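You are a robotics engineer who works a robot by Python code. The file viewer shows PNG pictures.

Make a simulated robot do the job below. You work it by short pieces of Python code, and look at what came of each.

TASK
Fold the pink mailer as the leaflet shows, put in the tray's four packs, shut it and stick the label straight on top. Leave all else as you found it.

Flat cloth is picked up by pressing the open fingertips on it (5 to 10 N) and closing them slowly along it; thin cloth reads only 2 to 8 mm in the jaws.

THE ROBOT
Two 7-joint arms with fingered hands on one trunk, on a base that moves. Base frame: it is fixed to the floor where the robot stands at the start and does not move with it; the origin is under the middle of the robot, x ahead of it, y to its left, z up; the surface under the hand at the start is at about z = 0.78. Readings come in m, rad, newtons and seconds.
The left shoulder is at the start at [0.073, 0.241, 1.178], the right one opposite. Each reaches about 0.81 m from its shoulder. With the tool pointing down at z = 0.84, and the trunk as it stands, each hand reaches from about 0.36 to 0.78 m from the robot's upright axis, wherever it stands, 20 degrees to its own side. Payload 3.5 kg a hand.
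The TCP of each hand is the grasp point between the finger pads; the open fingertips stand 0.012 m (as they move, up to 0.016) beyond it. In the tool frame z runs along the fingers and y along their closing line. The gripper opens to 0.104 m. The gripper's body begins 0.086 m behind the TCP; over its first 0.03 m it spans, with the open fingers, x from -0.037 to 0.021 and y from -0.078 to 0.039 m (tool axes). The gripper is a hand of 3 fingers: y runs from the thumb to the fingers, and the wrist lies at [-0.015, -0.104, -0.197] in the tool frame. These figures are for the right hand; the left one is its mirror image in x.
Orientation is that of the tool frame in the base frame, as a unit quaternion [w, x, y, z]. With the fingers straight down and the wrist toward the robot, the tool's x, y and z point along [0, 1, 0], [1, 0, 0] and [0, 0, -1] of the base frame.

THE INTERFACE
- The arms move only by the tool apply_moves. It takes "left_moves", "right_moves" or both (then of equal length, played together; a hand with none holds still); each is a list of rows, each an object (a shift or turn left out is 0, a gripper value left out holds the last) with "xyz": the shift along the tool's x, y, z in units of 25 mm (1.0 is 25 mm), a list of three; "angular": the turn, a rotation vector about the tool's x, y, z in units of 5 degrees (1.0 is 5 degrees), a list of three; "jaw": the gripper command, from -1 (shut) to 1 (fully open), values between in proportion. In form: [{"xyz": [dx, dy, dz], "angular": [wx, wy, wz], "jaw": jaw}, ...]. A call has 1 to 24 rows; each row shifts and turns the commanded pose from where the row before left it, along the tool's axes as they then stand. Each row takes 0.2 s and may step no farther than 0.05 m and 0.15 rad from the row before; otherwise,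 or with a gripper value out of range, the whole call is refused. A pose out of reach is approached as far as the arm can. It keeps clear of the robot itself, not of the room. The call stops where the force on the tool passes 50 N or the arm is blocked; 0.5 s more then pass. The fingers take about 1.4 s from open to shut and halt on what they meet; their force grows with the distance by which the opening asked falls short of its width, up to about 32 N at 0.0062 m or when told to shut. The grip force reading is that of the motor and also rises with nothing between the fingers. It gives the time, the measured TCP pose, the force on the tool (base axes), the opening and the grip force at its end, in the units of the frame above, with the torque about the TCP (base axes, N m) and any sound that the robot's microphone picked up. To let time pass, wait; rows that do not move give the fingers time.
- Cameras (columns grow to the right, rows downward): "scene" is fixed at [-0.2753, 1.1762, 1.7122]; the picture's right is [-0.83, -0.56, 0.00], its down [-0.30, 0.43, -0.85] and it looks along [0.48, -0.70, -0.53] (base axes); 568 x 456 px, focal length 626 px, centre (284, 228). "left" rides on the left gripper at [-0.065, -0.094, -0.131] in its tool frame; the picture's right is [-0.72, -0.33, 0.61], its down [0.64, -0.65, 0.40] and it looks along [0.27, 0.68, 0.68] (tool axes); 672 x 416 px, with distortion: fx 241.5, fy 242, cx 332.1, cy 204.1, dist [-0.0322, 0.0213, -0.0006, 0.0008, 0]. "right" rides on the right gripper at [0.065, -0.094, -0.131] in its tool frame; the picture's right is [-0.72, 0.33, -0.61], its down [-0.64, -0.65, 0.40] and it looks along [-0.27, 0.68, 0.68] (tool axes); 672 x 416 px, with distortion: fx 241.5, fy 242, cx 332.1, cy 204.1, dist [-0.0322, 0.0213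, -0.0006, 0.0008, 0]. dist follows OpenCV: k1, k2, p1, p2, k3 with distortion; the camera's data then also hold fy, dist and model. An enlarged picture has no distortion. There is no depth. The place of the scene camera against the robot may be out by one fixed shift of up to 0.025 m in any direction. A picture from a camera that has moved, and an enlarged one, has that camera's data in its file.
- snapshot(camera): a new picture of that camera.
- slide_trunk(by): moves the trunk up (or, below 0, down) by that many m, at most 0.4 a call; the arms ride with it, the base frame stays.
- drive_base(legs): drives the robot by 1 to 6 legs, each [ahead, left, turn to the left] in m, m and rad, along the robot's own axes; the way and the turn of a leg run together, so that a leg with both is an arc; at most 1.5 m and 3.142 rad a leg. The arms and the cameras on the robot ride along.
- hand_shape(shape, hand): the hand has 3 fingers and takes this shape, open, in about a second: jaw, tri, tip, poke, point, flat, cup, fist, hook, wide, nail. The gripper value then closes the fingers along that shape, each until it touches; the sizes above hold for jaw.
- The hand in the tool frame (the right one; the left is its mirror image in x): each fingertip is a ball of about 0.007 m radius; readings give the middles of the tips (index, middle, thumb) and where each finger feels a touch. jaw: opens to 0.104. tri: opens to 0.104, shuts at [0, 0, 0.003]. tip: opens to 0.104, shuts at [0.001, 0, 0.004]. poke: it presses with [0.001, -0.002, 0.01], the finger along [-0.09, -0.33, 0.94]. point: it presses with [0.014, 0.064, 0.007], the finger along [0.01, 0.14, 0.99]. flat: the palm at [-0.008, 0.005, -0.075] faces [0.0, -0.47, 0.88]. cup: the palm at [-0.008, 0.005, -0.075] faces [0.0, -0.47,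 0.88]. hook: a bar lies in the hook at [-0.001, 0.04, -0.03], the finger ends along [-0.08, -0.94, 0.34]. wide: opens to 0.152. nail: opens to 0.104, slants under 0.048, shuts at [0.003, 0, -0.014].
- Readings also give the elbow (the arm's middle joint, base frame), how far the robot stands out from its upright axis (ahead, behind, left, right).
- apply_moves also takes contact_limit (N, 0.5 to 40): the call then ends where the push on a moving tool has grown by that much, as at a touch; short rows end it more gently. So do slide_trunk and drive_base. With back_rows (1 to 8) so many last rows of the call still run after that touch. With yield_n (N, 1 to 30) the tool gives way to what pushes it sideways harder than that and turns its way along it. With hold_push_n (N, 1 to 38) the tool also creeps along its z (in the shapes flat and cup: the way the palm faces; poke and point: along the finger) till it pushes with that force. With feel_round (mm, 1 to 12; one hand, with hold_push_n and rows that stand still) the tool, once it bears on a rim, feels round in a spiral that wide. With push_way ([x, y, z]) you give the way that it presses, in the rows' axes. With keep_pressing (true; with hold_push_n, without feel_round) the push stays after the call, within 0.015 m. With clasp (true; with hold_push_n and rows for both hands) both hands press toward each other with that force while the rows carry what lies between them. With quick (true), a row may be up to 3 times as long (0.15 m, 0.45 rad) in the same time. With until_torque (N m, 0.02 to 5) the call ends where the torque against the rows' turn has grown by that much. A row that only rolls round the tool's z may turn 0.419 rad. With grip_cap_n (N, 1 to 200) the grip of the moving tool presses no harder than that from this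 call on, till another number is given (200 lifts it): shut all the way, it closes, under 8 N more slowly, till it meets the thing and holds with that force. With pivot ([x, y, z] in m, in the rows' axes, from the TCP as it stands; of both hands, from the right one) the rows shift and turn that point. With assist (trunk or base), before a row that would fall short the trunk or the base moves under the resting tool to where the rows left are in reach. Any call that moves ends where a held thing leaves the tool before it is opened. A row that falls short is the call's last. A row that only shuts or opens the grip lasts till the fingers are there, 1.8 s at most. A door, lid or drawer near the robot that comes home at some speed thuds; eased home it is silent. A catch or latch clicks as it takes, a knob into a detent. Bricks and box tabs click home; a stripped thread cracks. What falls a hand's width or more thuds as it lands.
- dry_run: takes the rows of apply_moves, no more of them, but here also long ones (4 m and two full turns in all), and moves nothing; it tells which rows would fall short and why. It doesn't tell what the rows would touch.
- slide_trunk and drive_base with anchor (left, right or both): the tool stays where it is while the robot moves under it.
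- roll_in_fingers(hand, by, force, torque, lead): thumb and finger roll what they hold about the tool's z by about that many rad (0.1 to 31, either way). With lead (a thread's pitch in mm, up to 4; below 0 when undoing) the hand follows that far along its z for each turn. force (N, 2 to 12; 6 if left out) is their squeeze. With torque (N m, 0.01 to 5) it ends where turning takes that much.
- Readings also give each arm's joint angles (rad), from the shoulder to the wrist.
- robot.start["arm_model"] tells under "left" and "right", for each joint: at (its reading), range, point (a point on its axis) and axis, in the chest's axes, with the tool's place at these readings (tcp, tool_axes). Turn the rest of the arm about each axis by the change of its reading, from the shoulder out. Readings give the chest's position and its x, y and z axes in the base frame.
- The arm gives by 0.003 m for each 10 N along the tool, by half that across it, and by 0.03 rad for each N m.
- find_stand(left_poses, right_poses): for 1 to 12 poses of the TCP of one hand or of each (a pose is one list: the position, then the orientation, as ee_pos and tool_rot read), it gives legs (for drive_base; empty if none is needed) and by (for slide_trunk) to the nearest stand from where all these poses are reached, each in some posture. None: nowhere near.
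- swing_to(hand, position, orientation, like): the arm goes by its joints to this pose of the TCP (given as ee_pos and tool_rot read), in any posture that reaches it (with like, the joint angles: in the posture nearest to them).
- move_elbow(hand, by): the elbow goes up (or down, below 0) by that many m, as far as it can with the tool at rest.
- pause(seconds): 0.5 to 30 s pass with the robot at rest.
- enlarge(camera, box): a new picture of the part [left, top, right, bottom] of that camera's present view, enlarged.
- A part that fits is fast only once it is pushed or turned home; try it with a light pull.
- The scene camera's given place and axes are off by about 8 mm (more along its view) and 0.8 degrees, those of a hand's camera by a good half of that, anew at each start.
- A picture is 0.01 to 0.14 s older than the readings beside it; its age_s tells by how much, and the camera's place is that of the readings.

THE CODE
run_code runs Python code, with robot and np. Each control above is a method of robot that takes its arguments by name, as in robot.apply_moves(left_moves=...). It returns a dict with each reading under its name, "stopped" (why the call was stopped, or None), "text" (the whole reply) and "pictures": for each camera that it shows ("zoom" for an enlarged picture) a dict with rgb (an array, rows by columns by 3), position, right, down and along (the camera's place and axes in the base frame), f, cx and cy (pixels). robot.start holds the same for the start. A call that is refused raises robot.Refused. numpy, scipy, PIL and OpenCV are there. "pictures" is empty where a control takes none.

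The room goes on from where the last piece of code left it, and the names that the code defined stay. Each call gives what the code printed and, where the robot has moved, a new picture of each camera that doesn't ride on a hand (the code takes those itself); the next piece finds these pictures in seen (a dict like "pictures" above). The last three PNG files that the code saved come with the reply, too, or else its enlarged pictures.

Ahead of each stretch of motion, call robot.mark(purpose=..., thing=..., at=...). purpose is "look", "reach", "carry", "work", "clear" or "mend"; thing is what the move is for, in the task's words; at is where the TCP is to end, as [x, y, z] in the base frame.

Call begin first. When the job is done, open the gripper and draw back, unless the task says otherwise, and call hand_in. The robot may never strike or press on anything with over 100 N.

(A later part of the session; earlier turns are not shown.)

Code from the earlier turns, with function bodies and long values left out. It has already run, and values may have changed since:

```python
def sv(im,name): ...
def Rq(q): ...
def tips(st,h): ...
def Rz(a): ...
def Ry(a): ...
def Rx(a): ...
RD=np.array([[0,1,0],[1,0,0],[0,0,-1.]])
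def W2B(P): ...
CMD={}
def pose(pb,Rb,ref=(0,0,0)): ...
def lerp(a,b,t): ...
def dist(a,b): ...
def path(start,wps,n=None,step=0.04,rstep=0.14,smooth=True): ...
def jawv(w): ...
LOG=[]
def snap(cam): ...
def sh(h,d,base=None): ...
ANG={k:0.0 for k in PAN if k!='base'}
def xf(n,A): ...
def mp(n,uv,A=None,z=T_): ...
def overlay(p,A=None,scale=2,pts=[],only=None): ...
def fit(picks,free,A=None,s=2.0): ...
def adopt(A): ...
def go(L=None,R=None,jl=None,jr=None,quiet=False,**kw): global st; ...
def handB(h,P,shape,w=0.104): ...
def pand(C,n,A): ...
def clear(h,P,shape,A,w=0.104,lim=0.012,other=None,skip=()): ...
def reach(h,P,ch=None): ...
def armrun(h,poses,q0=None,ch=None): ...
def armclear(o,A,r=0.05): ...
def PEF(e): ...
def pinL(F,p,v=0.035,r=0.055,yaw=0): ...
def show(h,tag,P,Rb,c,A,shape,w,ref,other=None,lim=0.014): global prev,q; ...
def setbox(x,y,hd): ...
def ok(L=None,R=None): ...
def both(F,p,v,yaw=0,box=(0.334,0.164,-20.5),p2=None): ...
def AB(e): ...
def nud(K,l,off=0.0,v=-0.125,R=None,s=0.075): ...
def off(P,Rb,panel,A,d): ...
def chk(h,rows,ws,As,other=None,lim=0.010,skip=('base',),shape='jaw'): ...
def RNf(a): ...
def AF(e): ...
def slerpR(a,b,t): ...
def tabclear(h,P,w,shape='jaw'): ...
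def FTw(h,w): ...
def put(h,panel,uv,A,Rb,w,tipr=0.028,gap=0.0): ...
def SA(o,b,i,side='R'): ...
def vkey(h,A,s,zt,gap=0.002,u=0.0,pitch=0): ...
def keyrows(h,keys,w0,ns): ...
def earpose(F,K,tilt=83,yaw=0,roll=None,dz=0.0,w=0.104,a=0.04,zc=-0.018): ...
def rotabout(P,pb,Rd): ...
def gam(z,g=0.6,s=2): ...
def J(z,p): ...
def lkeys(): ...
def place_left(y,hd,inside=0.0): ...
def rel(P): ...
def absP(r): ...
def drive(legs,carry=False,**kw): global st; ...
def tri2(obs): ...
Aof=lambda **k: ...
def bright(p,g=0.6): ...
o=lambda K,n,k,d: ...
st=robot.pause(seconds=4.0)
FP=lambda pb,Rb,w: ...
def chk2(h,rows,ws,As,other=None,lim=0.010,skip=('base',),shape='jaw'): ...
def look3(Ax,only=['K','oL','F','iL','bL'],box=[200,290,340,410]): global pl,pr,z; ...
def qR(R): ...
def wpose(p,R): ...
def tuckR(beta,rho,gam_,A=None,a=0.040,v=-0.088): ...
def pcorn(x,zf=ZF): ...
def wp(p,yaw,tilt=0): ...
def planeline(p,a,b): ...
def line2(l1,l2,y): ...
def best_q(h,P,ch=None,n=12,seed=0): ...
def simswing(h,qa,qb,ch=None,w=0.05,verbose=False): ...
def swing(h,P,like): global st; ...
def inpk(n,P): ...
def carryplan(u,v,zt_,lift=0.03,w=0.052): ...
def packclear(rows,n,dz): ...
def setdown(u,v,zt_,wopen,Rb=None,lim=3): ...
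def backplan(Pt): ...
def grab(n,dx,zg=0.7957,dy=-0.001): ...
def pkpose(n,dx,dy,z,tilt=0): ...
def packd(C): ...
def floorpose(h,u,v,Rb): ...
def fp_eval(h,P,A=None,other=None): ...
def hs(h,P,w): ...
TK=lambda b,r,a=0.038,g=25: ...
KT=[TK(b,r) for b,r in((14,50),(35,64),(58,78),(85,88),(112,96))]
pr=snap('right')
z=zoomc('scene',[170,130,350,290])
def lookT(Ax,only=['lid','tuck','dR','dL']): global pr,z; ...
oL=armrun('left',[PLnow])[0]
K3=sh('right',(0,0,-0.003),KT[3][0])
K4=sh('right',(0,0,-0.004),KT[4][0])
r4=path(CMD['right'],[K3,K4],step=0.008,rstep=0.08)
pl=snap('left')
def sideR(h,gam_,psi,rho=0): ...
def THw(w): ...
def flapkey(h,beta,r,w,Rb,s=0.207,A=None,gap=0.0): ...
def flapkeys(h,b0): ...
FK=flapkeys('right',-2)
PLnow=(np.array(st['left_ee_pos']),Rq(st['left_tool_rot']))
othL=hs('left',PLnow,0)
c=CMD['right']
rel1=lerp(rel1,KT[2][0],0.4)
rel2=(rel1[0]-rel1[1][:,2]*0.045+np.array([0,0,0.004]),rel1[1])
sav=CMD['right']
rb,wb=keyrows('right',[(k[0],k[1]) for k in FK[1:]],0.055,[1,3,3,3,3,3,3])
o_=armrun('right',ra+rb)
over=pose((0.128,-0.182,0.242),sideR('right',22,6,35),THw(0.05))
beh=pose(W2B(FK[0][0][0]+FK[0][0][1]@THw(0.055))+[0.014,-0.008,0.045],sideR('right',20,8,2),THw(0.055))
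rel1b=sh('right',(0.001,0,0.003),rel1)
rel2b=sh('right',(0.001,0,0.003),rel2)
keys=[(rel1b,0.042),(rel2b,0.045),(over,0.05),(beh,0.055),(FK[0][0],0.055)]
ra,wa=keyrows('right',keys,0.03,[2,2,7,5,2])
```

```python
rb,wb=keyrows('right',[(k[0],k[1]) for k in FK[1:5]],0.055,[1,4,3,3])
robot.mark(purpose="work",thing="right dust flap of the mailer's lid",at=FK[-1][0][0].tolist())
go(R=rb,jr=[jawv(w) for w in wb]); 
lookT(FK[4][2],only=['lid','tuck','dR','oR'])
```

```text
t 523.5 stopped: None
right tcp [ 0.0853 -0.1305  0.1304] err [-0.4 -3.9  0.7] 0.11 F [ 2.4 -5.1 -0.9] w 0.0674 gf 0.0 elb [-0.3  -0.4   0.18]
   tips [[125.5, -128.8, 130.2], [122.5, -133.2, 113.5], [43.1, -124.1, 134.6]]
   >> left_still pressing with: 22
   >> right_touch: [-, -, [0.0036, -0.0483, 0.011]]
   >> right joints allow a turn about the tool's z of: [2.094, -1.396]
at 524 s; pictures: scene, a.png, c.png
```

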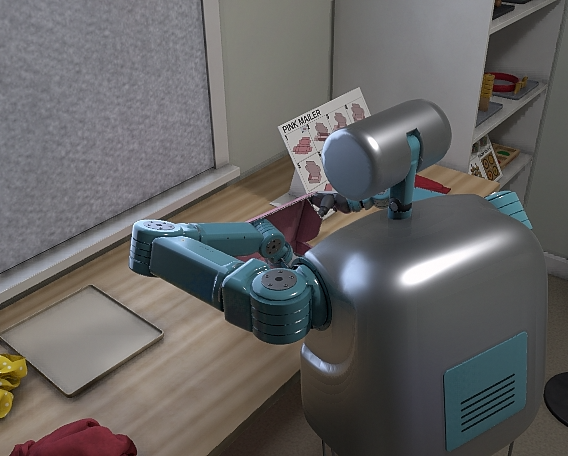

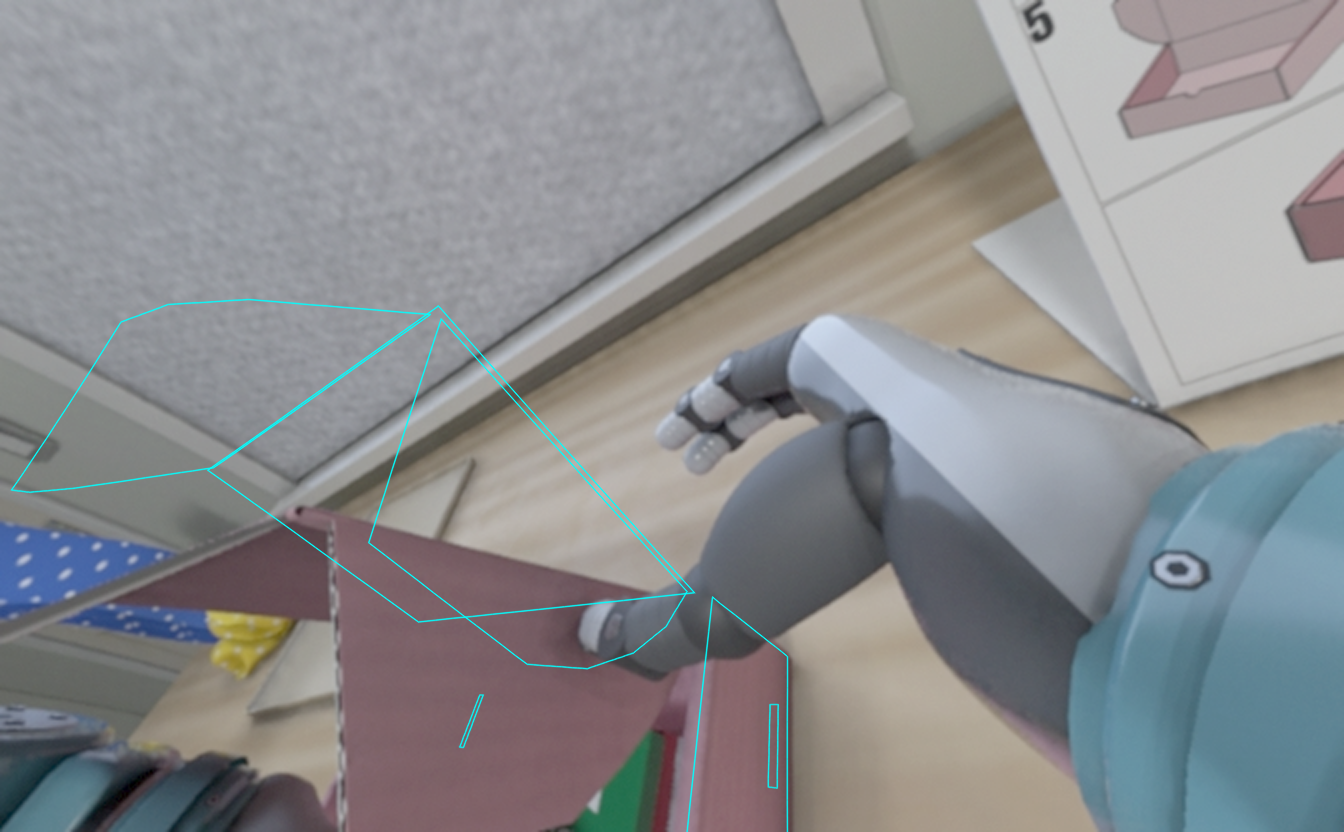

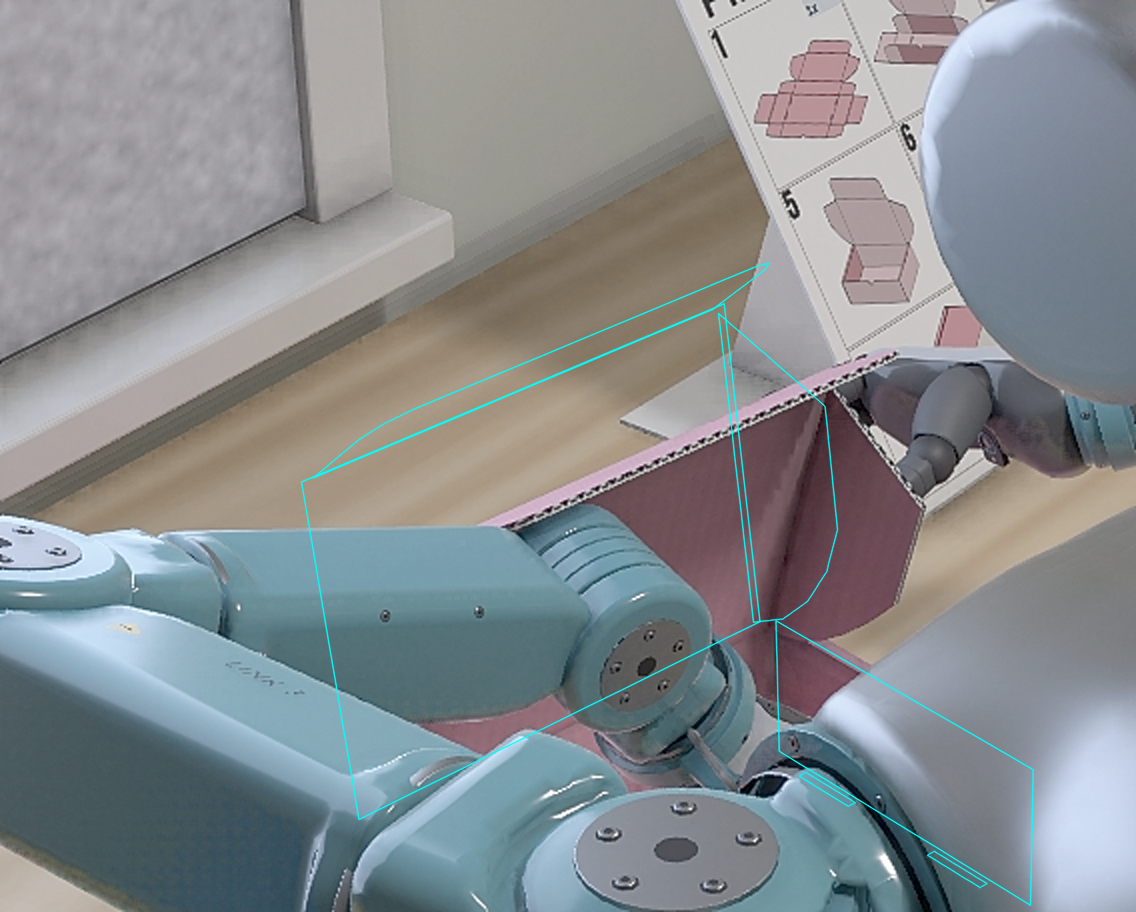

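```python
pl=snap('left'); sv(gam(pl),'b.png')
picks=[(z,'dR',(0.277,-0.176),(925,503)),(z,'dR',(0.219,-0.176),(900,603)),(pr,'lid',(0.3085,-0.113,0.0014),(293,514)),(z,'tuck',(0.365,-0.102,0.0014),(896,353)),(pr,'dR',(0.305,-0.112,0.0014),(331,520))]
A1=fit(picks,['lid','dR','tuck'],Aof(lid=18,dR=80))
sv(overlay(bright(pr),A1,only=['lid','tuck','dR','oR']),'a.png'); sv(overlay(bright(z),A1,only=['lid','tuck','dR','dL']),'c.png')
def inpanel(n,Pb,A):
    R,t=xf(n,A); return np.round(R.T@(Pb-t),4)
print(inpanel('dR',W2B(tips(st,'right'))[2],A1))
PLnow=(np.array(st['left_ee_pos']),Rq(st['left_tool_rot'])); oL=armrun('left',[PLnow])[0]
print(clear('left',PLnow,'jaw',A1,w=0,lim=0.03,skip=('base','F'))[:5],armclear(oL,A1,r=0.045), st['left_ft_force'],st['left_moment'])
```

```text
{'lid': np.float64(21.4), 'dR': np.float64(78.2), 'tuck': np.float64(38.8)} res mm [ 3.2  3.1  0.2  0.6  4.2 -1.1 -0.9  0.3 -2.7 -0.2]
[ 0.2226 -0.1335 -0.0073]
[(-9, 'wrist', 'tuck'), (2, 'middle', 'table'), (3, 'index', 'table'), (4, 'thumb', 'table'), (19, 'wrist', 'lid')] (-0.009, 'tuck') [0.1, 0.1, 21.8] [0.1, 0.1, 0.02]
at 524 s; pictures: b.png, a.png, c.png
```

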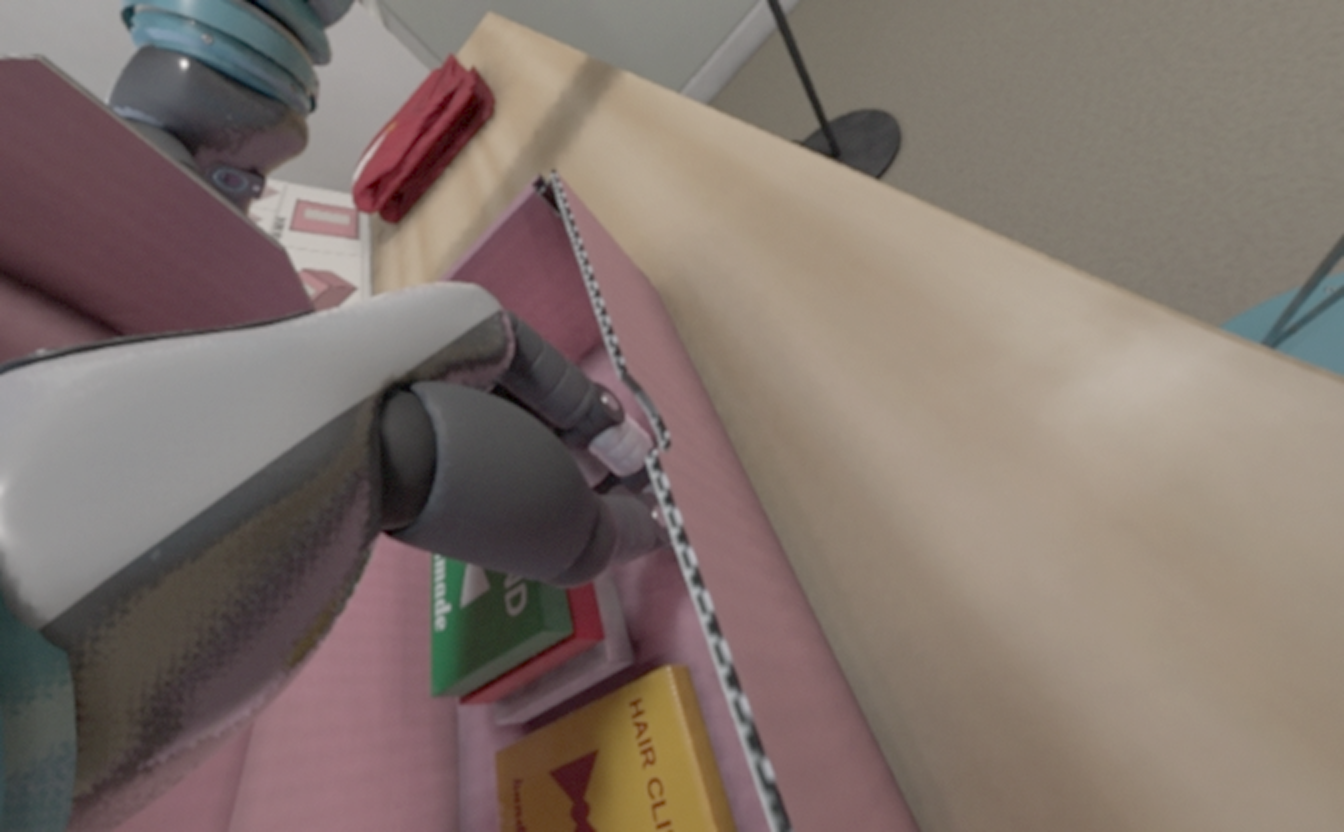

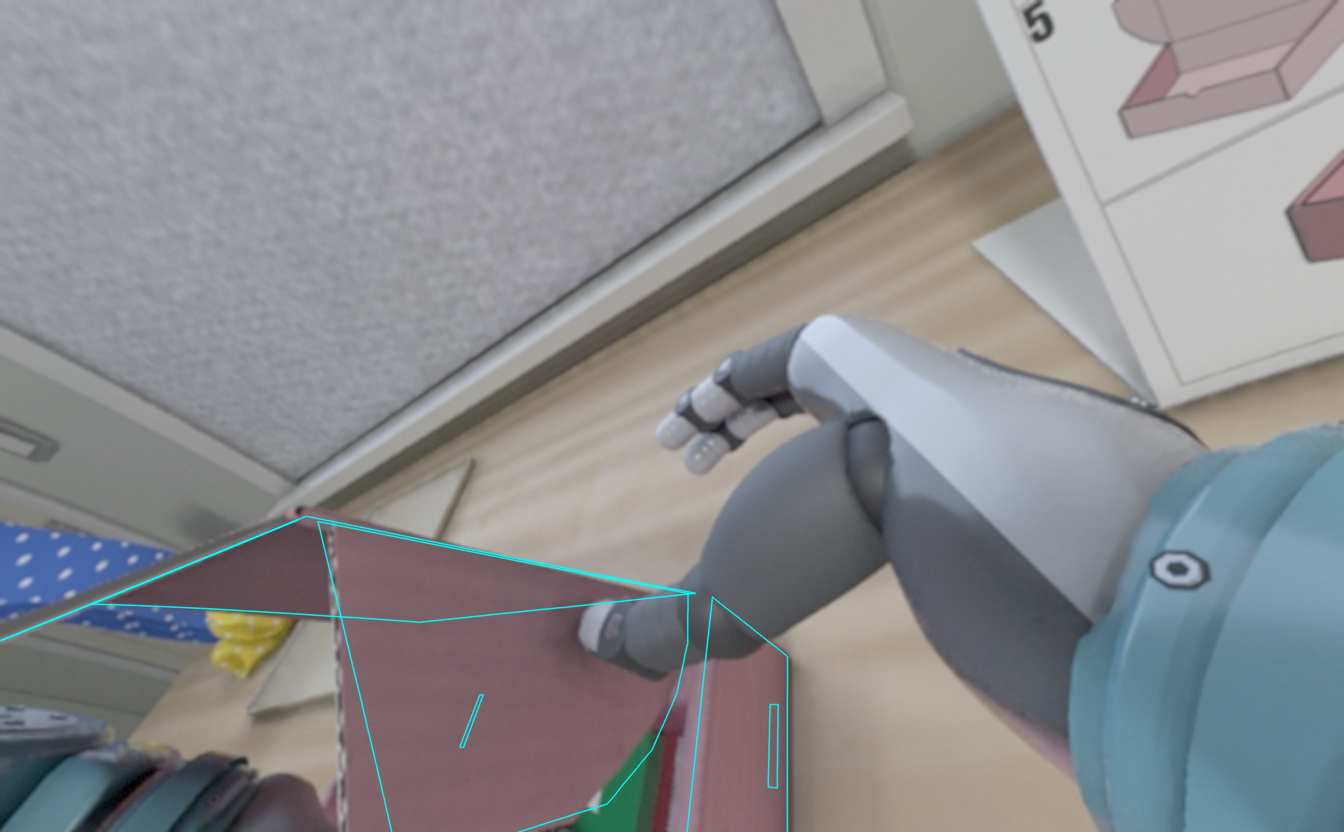

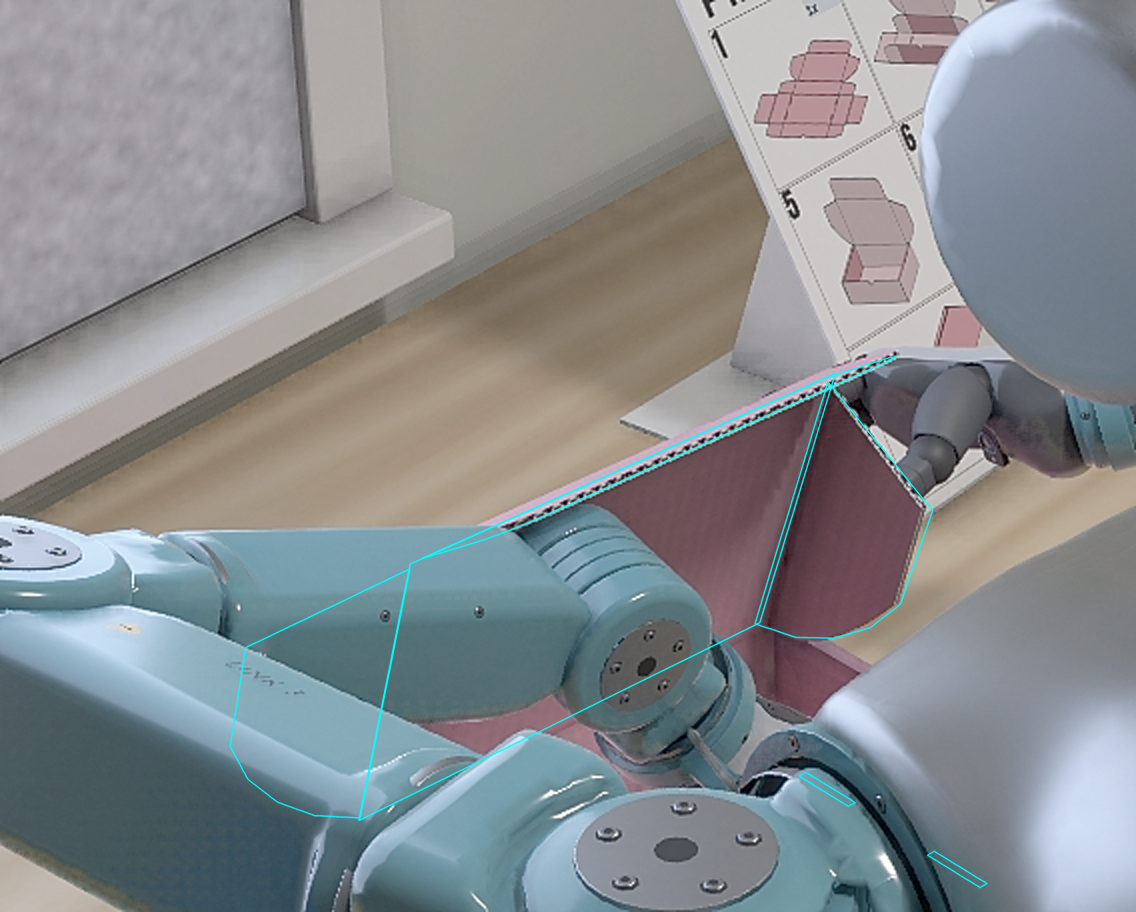

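```python
def flapkey2(h,beta,r,lid,gapf,g,ps,s=0.22,wmax=0.07):
    A=Aof(lid=lid); lean=lid-3.2; Rb=sideR(h,g,ps,lean*0.6-3)
    best=None
    for w in np.arange(0.002,wmax+1e-6,0.002):
        P,_,Ax=flapkey(h,beta,r,w,Rb,s=s,A=A); C,rr_,N=handB(h,P,'jaw',w); m=np.isin(N,['index','middle'])
        Rl,tl=xf('lid',Ax); Q=(C[m]-tl)@Rl; d=(-Q[:,2]-rr_[m])[np.abs(Q[:,1])<0.125]
        best=(P,w,Ax)
        if len(d)==0 or d.min()>=gapf: break
    return best
FK2=[flapkey2('right',100,0.026,16,0.028,15,0),flapkey2('right',125,0.029,10,0.010,12,-8),flapkey2('right',150,0.033,5,0.003,10,-8),flapkey2('right',175,0.036,2,0.0,10,-3)]
FK2[0]=flapkey('right',100,0.026,0.055,sideR('right',15,0,2),s=0.22,A=Aof(lid=16))
for P,w,A in FK2:
    print(A['dR'],'thumb',np.round(W2B(P[0]+P[1]@THw(w)),3),'fing',inpanel('lid',W2B(P[0]+P[1]@FTw('right',w)),A),end=' '); chk2('right',[P],[w],[A],other=othL,lim=0.012)
    print('    L:',clear('left',PLnow,'jaw',A,w=0,lim=0.02,skip=('base','F'))[3:6])
rb,wb=keyrows('right',[(k[0],k[1]) for k in FK2],0.065,[3,3,3,3]); print(ok(R=rb),min(round(float(x['m']),2) for x in armrun('right',rb)))
```

```text
100 thumb [ 0.042 -0.116  0.134] fing [ 0.2039 -0.1151 -0.0388] 0 [ 0.077 -0.118  0.136] [75. -1.  2.] 0.055 0.459 tab (117, 'wrist') [(0, 'thumb', 'dR')]
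    L: [(4, 'thumb', 'table')]
125 thumb [ 0.047 -0.102  0.138] fing [ 0.2119 -0.0945 -0.0189] 0 [ 0.073 -0.101  0.139] [78.  8.  3.] 0.036 0.481 tab (111, 'wrist') [(0, 'thumb', 'dR'), (12, 'middle', 'lid')]
    L: [(10, 'wrist', 'tuck')]
150 thumb [ 0.057 -0.087  0.141] fing [ 0.2144 -0.0813 -0.0121] 0 [ 0.077 -0.087  0.141] [80.  8. -0.] 0.024 0.482 tab (112, 'wrist') [(0, 'thumb', 'dR'), (5, 'index', 'lid'), (5, 'middle', 'lid')]
    L: []
175 thumb [ 0.073 -0.076  0.142] fing [ 0.2159 -0.0745 -0.009 ] 0 [ 0.085 -0.078  0.142] [80.  4. -3.] 0.008 0.468 tab (116, 'wrist') [(0, 'thumb', 'dR'), (2, 'index', 'lid'), (2, 'middle', 'lid'), (3, 'thumb', 'lid')]
    L: []
every row is in reach 0.72
at 524 s; pictures: scene
```

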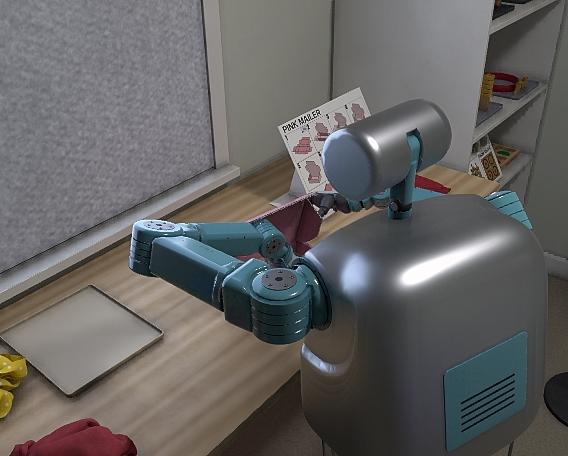

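```python
keys=[(sh('right',(0,0.003 if i<3 else 0.001,0),k[0]),k[1]) for i,k in enumerate(FK2)]
rb,wb=keyrows('right',keys,0.065,[3,3,3,3])
go(R=rb[:7],jr=[jawv(w) for w in wb[:7]],grip_cap_n=20)
lookT(Aof(lid=8,dR=133),only=['lid','tuck','dR','oR'])
```

```text
t 525.4 stopped: None
right tcp [ 0.0735 -0.0946  0.141 ] err [-0.7 -1.4  1.5] 0.23 F [-0.6 -3.7 -0.4] w 0.034 gf 5.3 elb [-0.28 -0.36  0.15]
   tips [[93.5, -87.5, 146.7], [98.2, -90.7, 130.1], [53.3, -95.5, 141.0]]
   >> left_still pressing with: 22
   >> right_touch: [-, -, [0.0, -0.0163, 0.0062]]
   >> right joints allow a turn about the tool's z of: [2.094, -1.047]
at 525 s; pictures: scene, a.png, c.png
```

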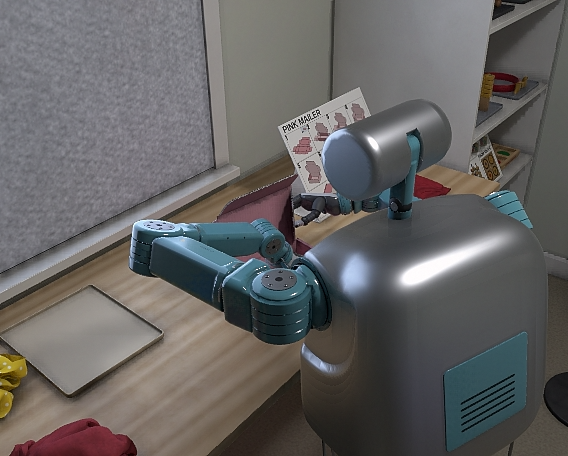

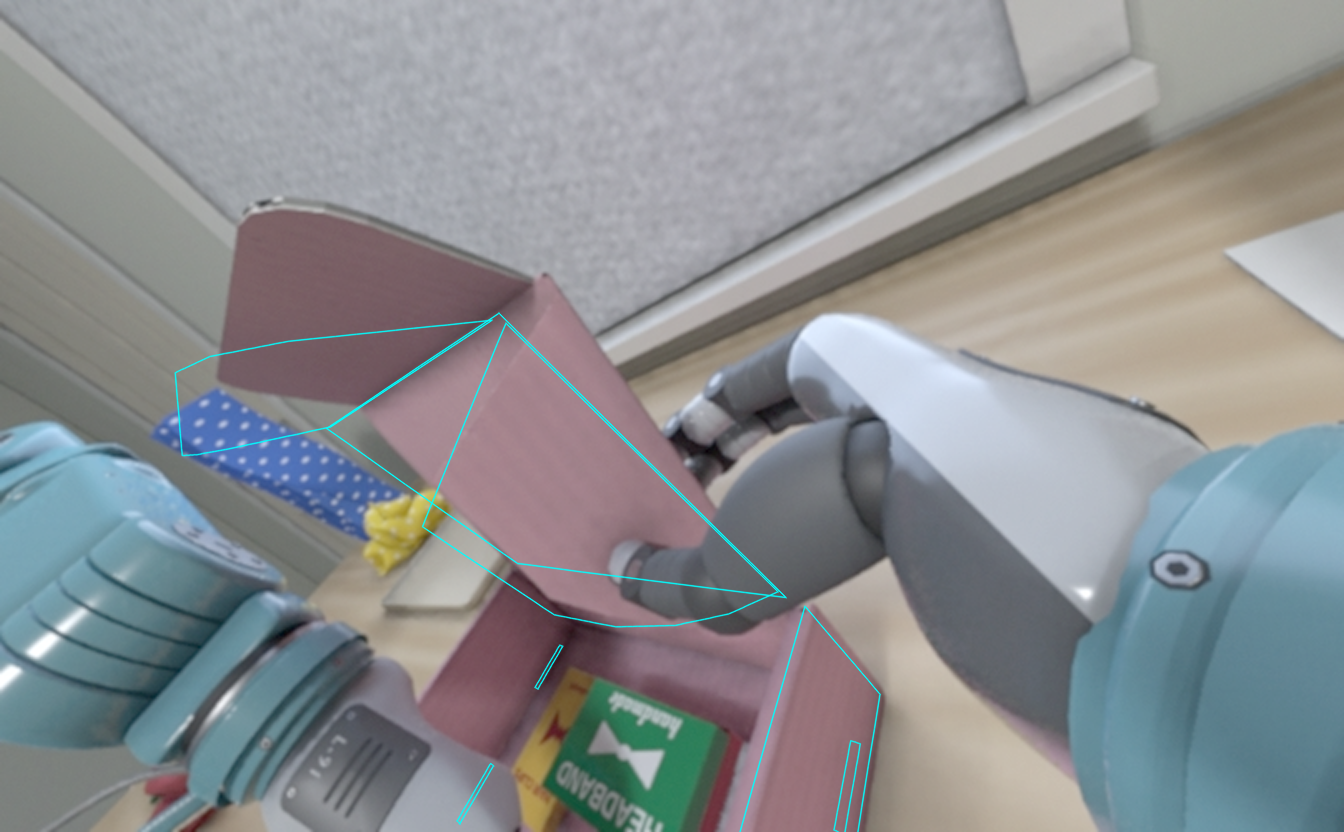

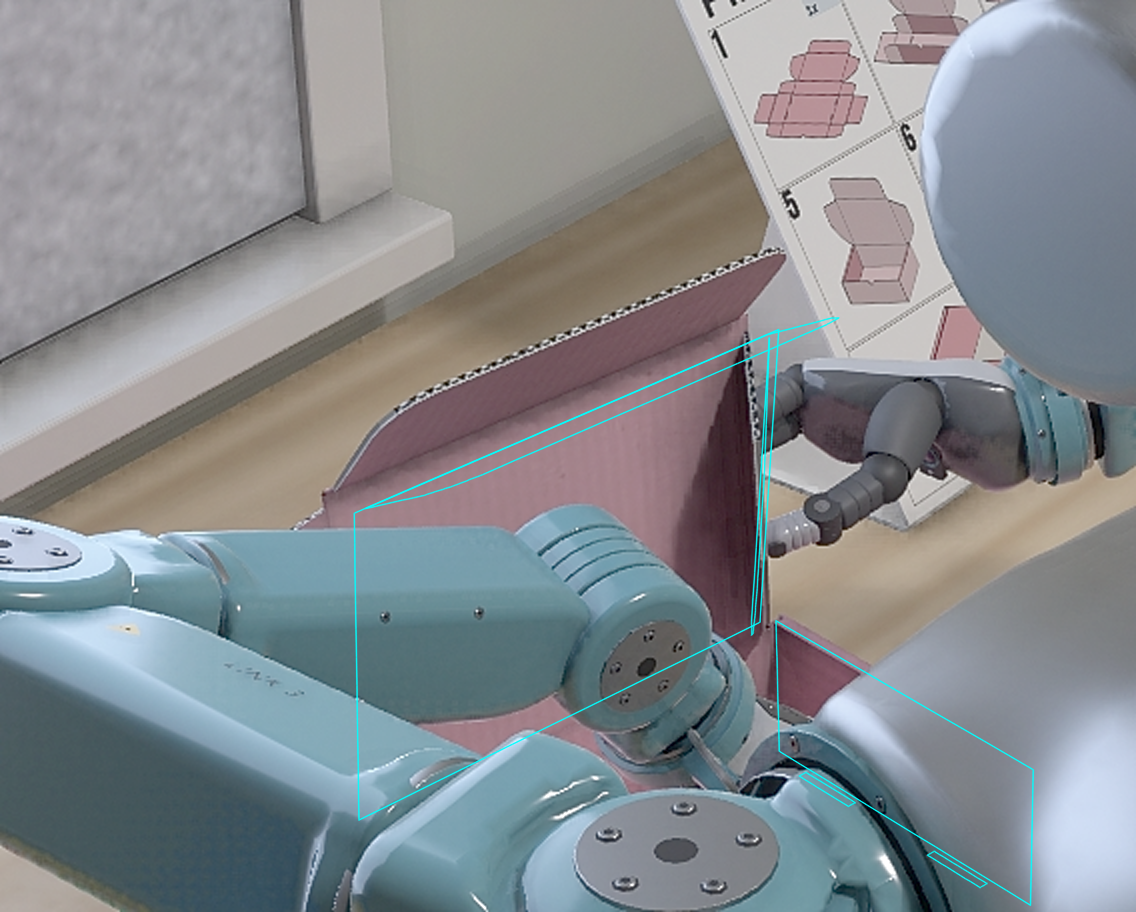

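```python
k3=flapkey2('right',150,0.040,0,0.002,10,-8); k4=flapkey2('right',176,0.042,-1,0.0,10,-3)
keys=[(sh('right',(0,0.002,0),k3[0]),k3[1]),(k4[0],0.004)]
rb,wb=keyrows('right',keys,0.03,[2,3]); rb+=[rb[-1]]; wb+=[0.0]
go(R=rb,jr=[jawv(w) for w in wb],grip_cap_n=14)
lookT(Aof(lid=-1,dR=176,tuck=38),only=['lid','tuck','dR','oR'])
```

```text
t 527.6 stopped: None
right tcp [ 0.0889 -0.0731  0.1434] err [ 1.4 -1.   1.5] 0.17 F [-0.8 -1.3  0.3] w 0.0156 gf 13.8 elb [-0.27 -0.36  0.16]
   tips [[100.2, -68.2, 146.6], [100.5, -72.4, 131.5], [81.0, -72.6, 144.2]]
   >> left_still pressing with: 22
   >> right_touch: [[0.0057, 0.0055, 0.0028], -, [0.0003, -0.0032, 0.0014]]
   >> right joints allow a turn about the tool's z of: [1.92, -1.222]
at 528 s; pictures: scene, a.png, c.png
```

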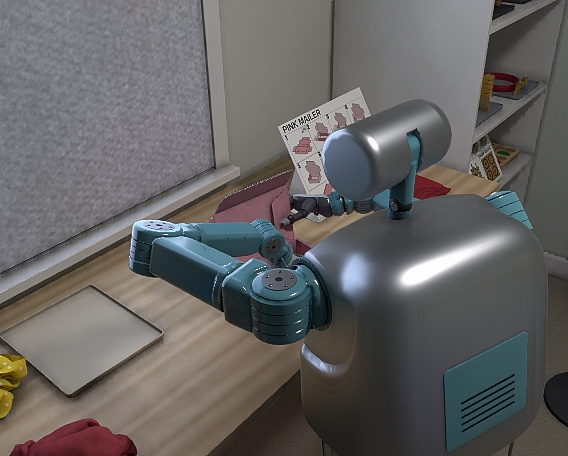

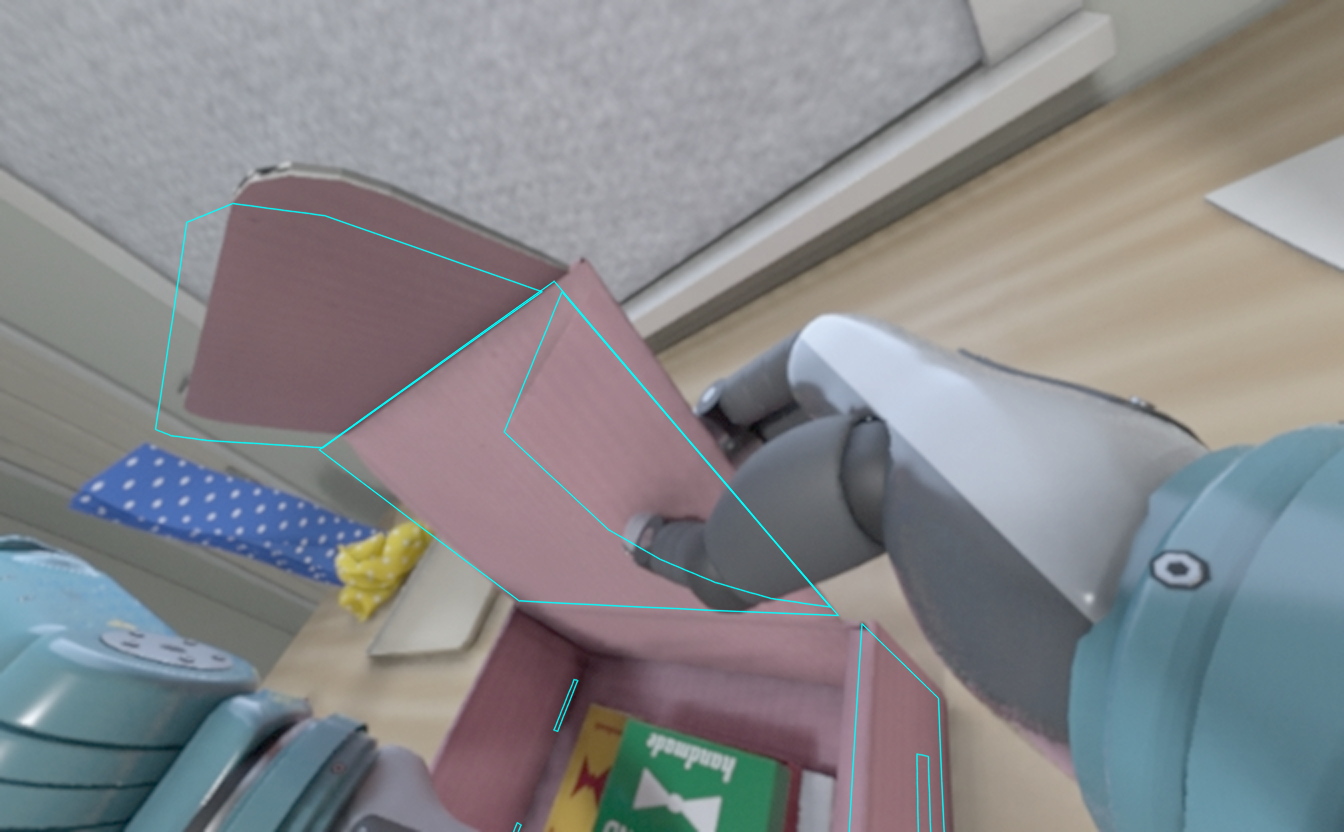

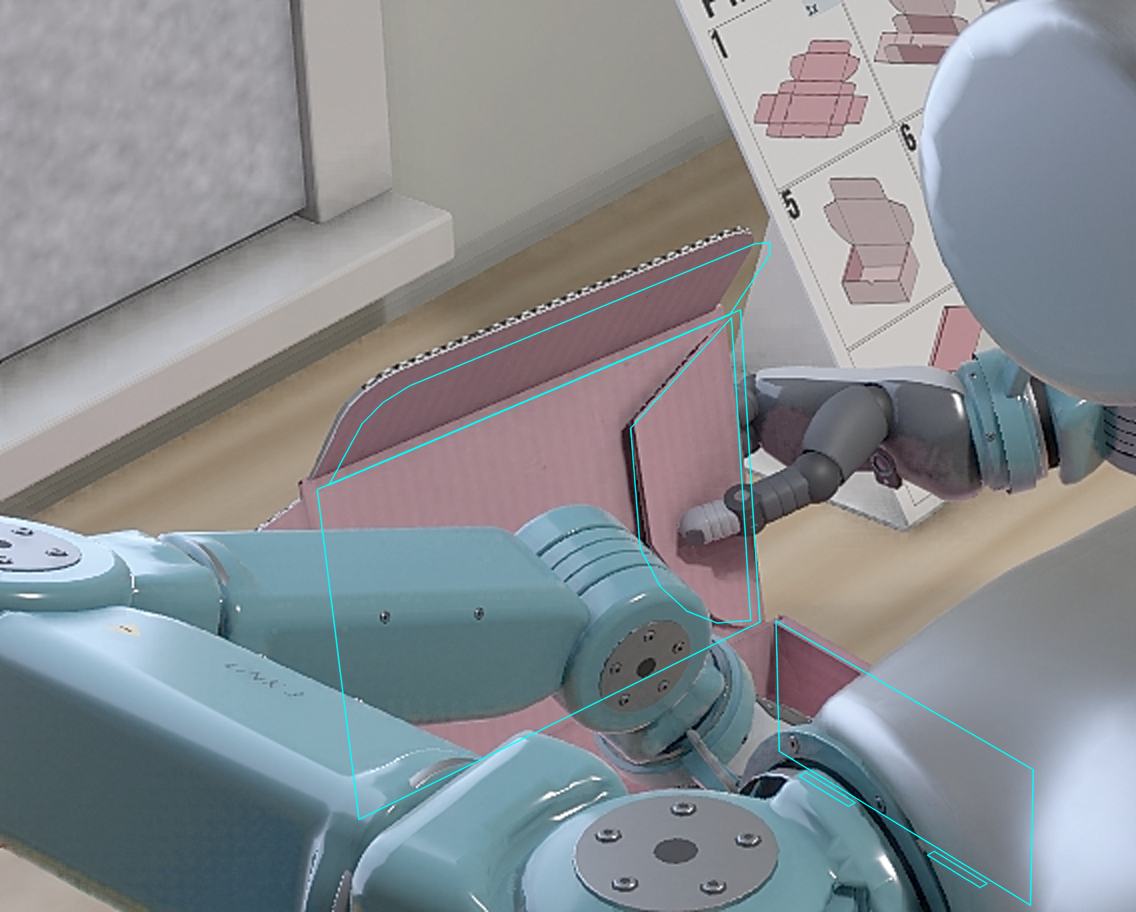

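```python
st=robot.pause(seconds=4.5); LOG.append(st)
ANG.update(tuck=38,lid=-3)
bk=[flapkey('right',b,r,w,sideR('right',g,ps,-5),s=0.22,A=ANG,gap=gp) for b,r,w,g,ps,gp in((145,0.044,0.04,10,-3,0.002),(118,0.045,0.06,12,0,0.003),(90,0.045,0.062,16,4,0.008))]
outp=sh('right',(-0.01,-0.025,0.0),bk[-1][0])
rb,wb=keyrows('right',[(k[0],k[1]) for k in bk]+[(outp,0.055)],0.02,[3,2,2,2])
chk2('right',rb,wb,[Aof(dR=95)],other=othL,lim=0.006,skip=('base','dR'))
robot.mark(purpose="clear",thing="right dust flap of the mailer's lid",at=outp[0].tolist())
go(R=[CMD['right']],jr=jawv(0.022),quiet=True); print(st['right_gripper_width'],st['stopped'])
go(R=rb,jr=[jawv(w) for w in wb])
lookT(Aof(dR=92),only=['lid','tuck','dR','oR'])
pl=snap('left'); sv(overlay(bright(pl),Aof(dR=92),only=['lid','dR','oR']),'b.png')
```

```text
0 [ 0.086 -0.076  0.142] [80.  4. -5.] 0.027 0.469 tab (119, 'wrist') []
1 [ 0.085 -0.079  0.143] [80.  4. -5.] 0.033 0.469 tab (119, 'wrist') []
2 [ 0.084 -0.083  0.143] [80.  4. -4.] 0.04 0.469 tab (120, 'wrist') []
3 [ 0.084 -0.093  0.143] [79.  2. -5.] 0.05 0.464 tab (122, 'middle') []
4 [ 0.083 -0.103  0.144] [78.  1. -5.] 0.06 0.46 tab (122, 'middle') []
5 [ 0.084 -0.118  0.144] [76. -1. -5.] 0.061 0.456 tab (122, 'middle') []
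6 [ 0.084 -0.133  0.144] [74. -2. -6.] 0.062 0.452 tab (122, 'middle') []
7 [ 0.079 -0.146  0.144] [74. -2. -6.] 0.058 0.452 tab (122, 'middle') []
8 [ 0.074 -0.158  0.144] [74. -2. -6.] 0.055 0.453 tab (122, 'middle') []
0.0225 None
t 535.5 stopped: None
right tcp [ 0.0741 -0.1582  0.1443] err [0.  0.  0.7] 0.16 F [ 0.6 -0.2 -0.6] w 0.0534 gf 0.1 elb [-0.31 -0.4   0.19]
   tips [[108.1, -155.2, 146.1], [106.2, -160.3, 129.7], [40.1, -153.2, 146.4]]
   >> left_still pressing with: 22
   >> right joints allow a turn about the tool's z of: [2.094, -1.396]
at 536 s; pictures: scene, a.png, c.png, b.png
```

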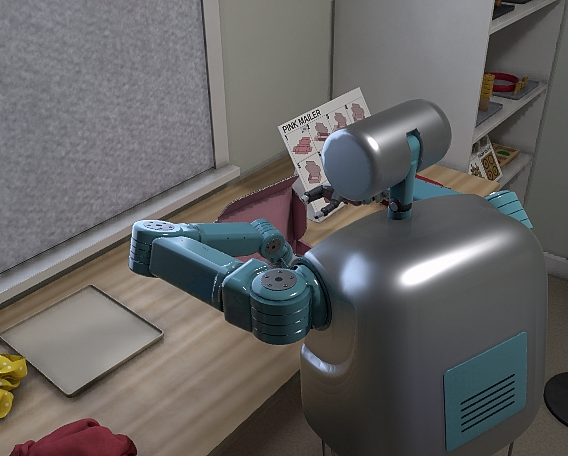

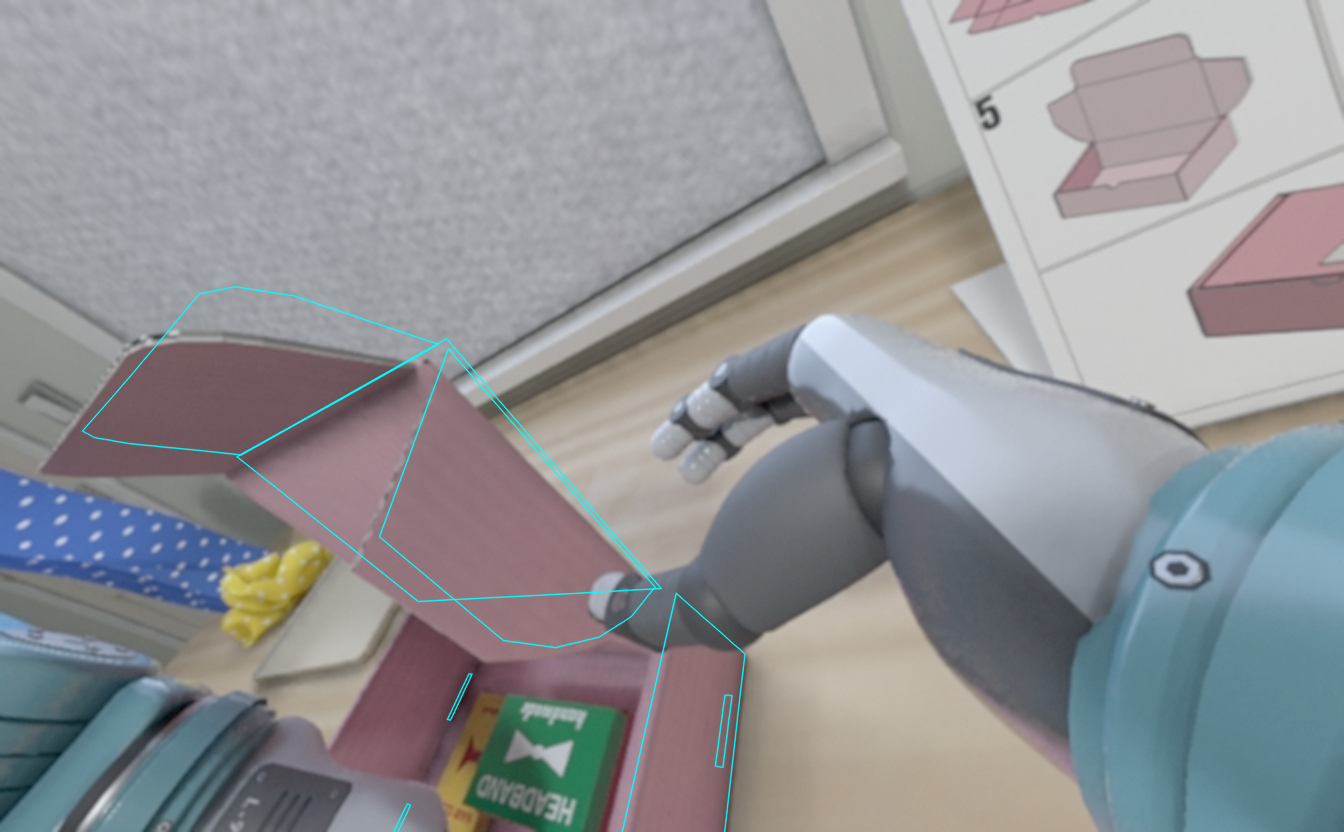

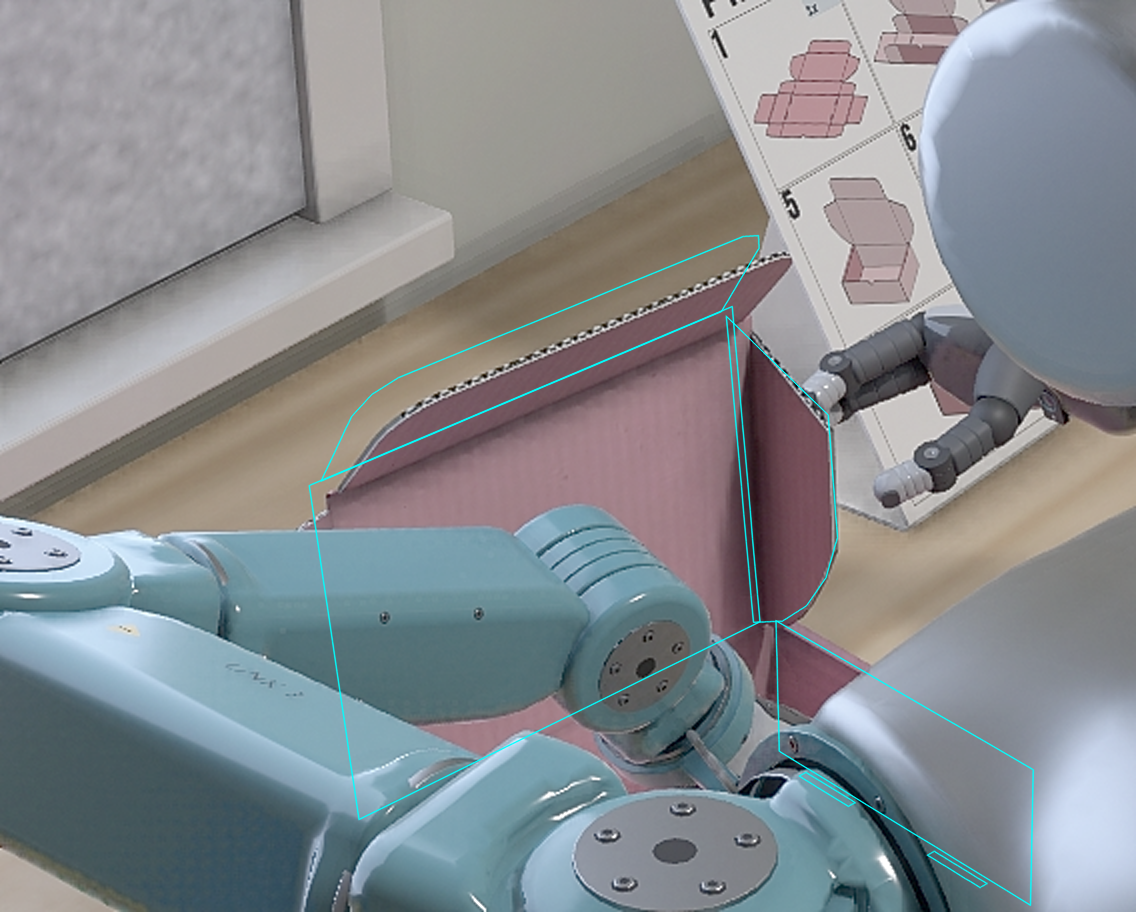

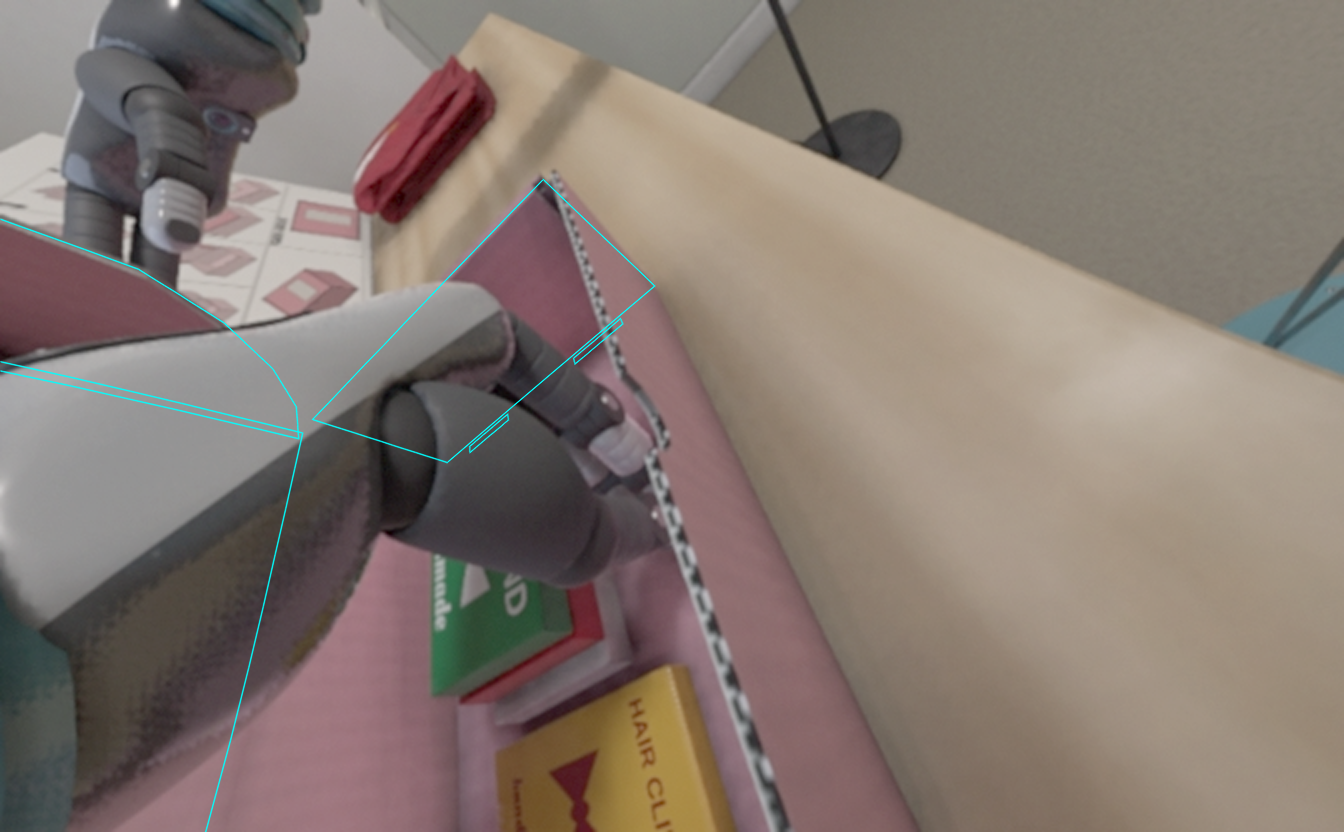

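```python
picks=[(z,'dR',(0.277,-0.176),(830,433)),(z,'dR',(0.219,-0.176),(836,548)),(pr,'lid',(0.3085,-0.113,0.0014),(427,361)),(z,'lid',(0.3085,0.113),(328,494)),(z,'tuck',(0.365,-0.102,0.0014),(788,255)),(pr,'dR',(0.277,-0.176,0.0),(355,571)),(pr,'dR',(0.219,-0.176,0.0),(482,661))]
A1=fit(picks,['lid','dR','tuck'],Aof(lid=1,dR=98)); adopt(A1)
# right hand's floor press
for ty in (2,-3,-6):
  for u in (-0.05,-0.046):
    Rb=Ry(ty)@Rx(-4)@Rz(85)@RD; P=floorpose('right',u,0.004,Rb)
    print(ty,u,np.round(fp_eval('right',P),4),clear('right',P,'jaw',Aof(lid=12),w=0,lim=0.015,skip=('base',))[3:],reach('right',P))
def lk(beta,s,r,w,g,ps,lid,gap=0.0): return flapkey('left',beta,r,w,sideR('left',g,ps,-3),s=s,A=Aof(lid=lid),gap=gap)
FL=[lk(-16,0.183,0.031,0.05,8,-4,1,gap=0.012),lk(-16,0.183,0.031,0.05,8,-4,1),lk(20,0.185,0.035,0.05,8,0,4),lk(55,0.192,0.038,0.055,10,2,5),lk(90,0.208,0.040,0.058,12,2,4)]
for P,w,A in FL:
    print(A['dL'],'thumb',np.round(W2B(P[0]+P[1]@THw(w)),3),inpanel('dL',W2B(P[0]+P[1]@THw(w)),A),end=' '); chk2('left',[P],[w],[A],lim=0.012)
```

```text
{'lid': np.float64(1.5), 'dR': np.float64(98.4), 'tuck': np.float64(40.8)} res mm [ 0.2  1.9 -1.5  3.8  0.7 -2.1 -0.3  0.4 -1.   0.5  3.5  1.1  6.9 -0.4]
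2 -0.05 [0.005  0.0122] [(4, 'thumb', 'table')] 0.419
2 -0.046 [0.0048 0.0084] [(4, 'thumb', 'table')] 0.422
-3 -0.05 [0.0061 0.0133] [(13, 'index', 'F'), (14, 'thumb', 'F'), (14, 'wrist', 'dR')] 0.402
-3 -0.046 [0.0056 0.0172] [(10, 'wrist', 'dR')] 0.405
-6 -0.05 [0.0068 0.0099] [(10, 'index', 'F'), (11, 'thumb', 'F')] 0.392
-6 -0.046 [0.0063 0.0138] [(14, 'index', 'F'), (14, 'thumb', 'F')] 0.396
-16 thumb [0.125 0.132 0.103] [ 0.183   0.142  -0.0311] 0 [0.157 0.132 0.102] [-82.   4.   2.] 0.05 0.463 tab (68, 'wrist') [(11, 'thumb', 'dL')]
-16 thumb [0.113 0.135 0.104] [ 0.183   0.142  -0.0191] 0 [0.146 0.135 0.102] [-82.   4.   2.] 0.05 0.452 tab (68, 'wrist') [(0, 'thumb', 'dL')]
20 thumb [0.08  0.147 0.107] [ 0.185   0.146  -0.0078] 0 [0.112 0.15  0.105] [-82.   0.   3.] 0.05 0.41 tab (71, 'wrist') [(0, 'thumb', 'dL')]
55 thumb [0.057 0.14  0.113] [ 0.192   0.149  -0.0078] 0 [0.091 0.144 0.112] [-80.  -1.   3.] 0.055 0.379 tab (84, 'wrist') [(0, 'thumb', 'dL')]
90 thumb [0.043 0.12  0.129] [ 0.208   0.151  -0.0078] 0 [0.079 0.124 0.128] [-78.  -1.   3.] 0.058 0.357 tab (107, 'middle') [(0, 'thumb', 'dL')]
at 536 s; pictures: none, as the robot has not moved
```

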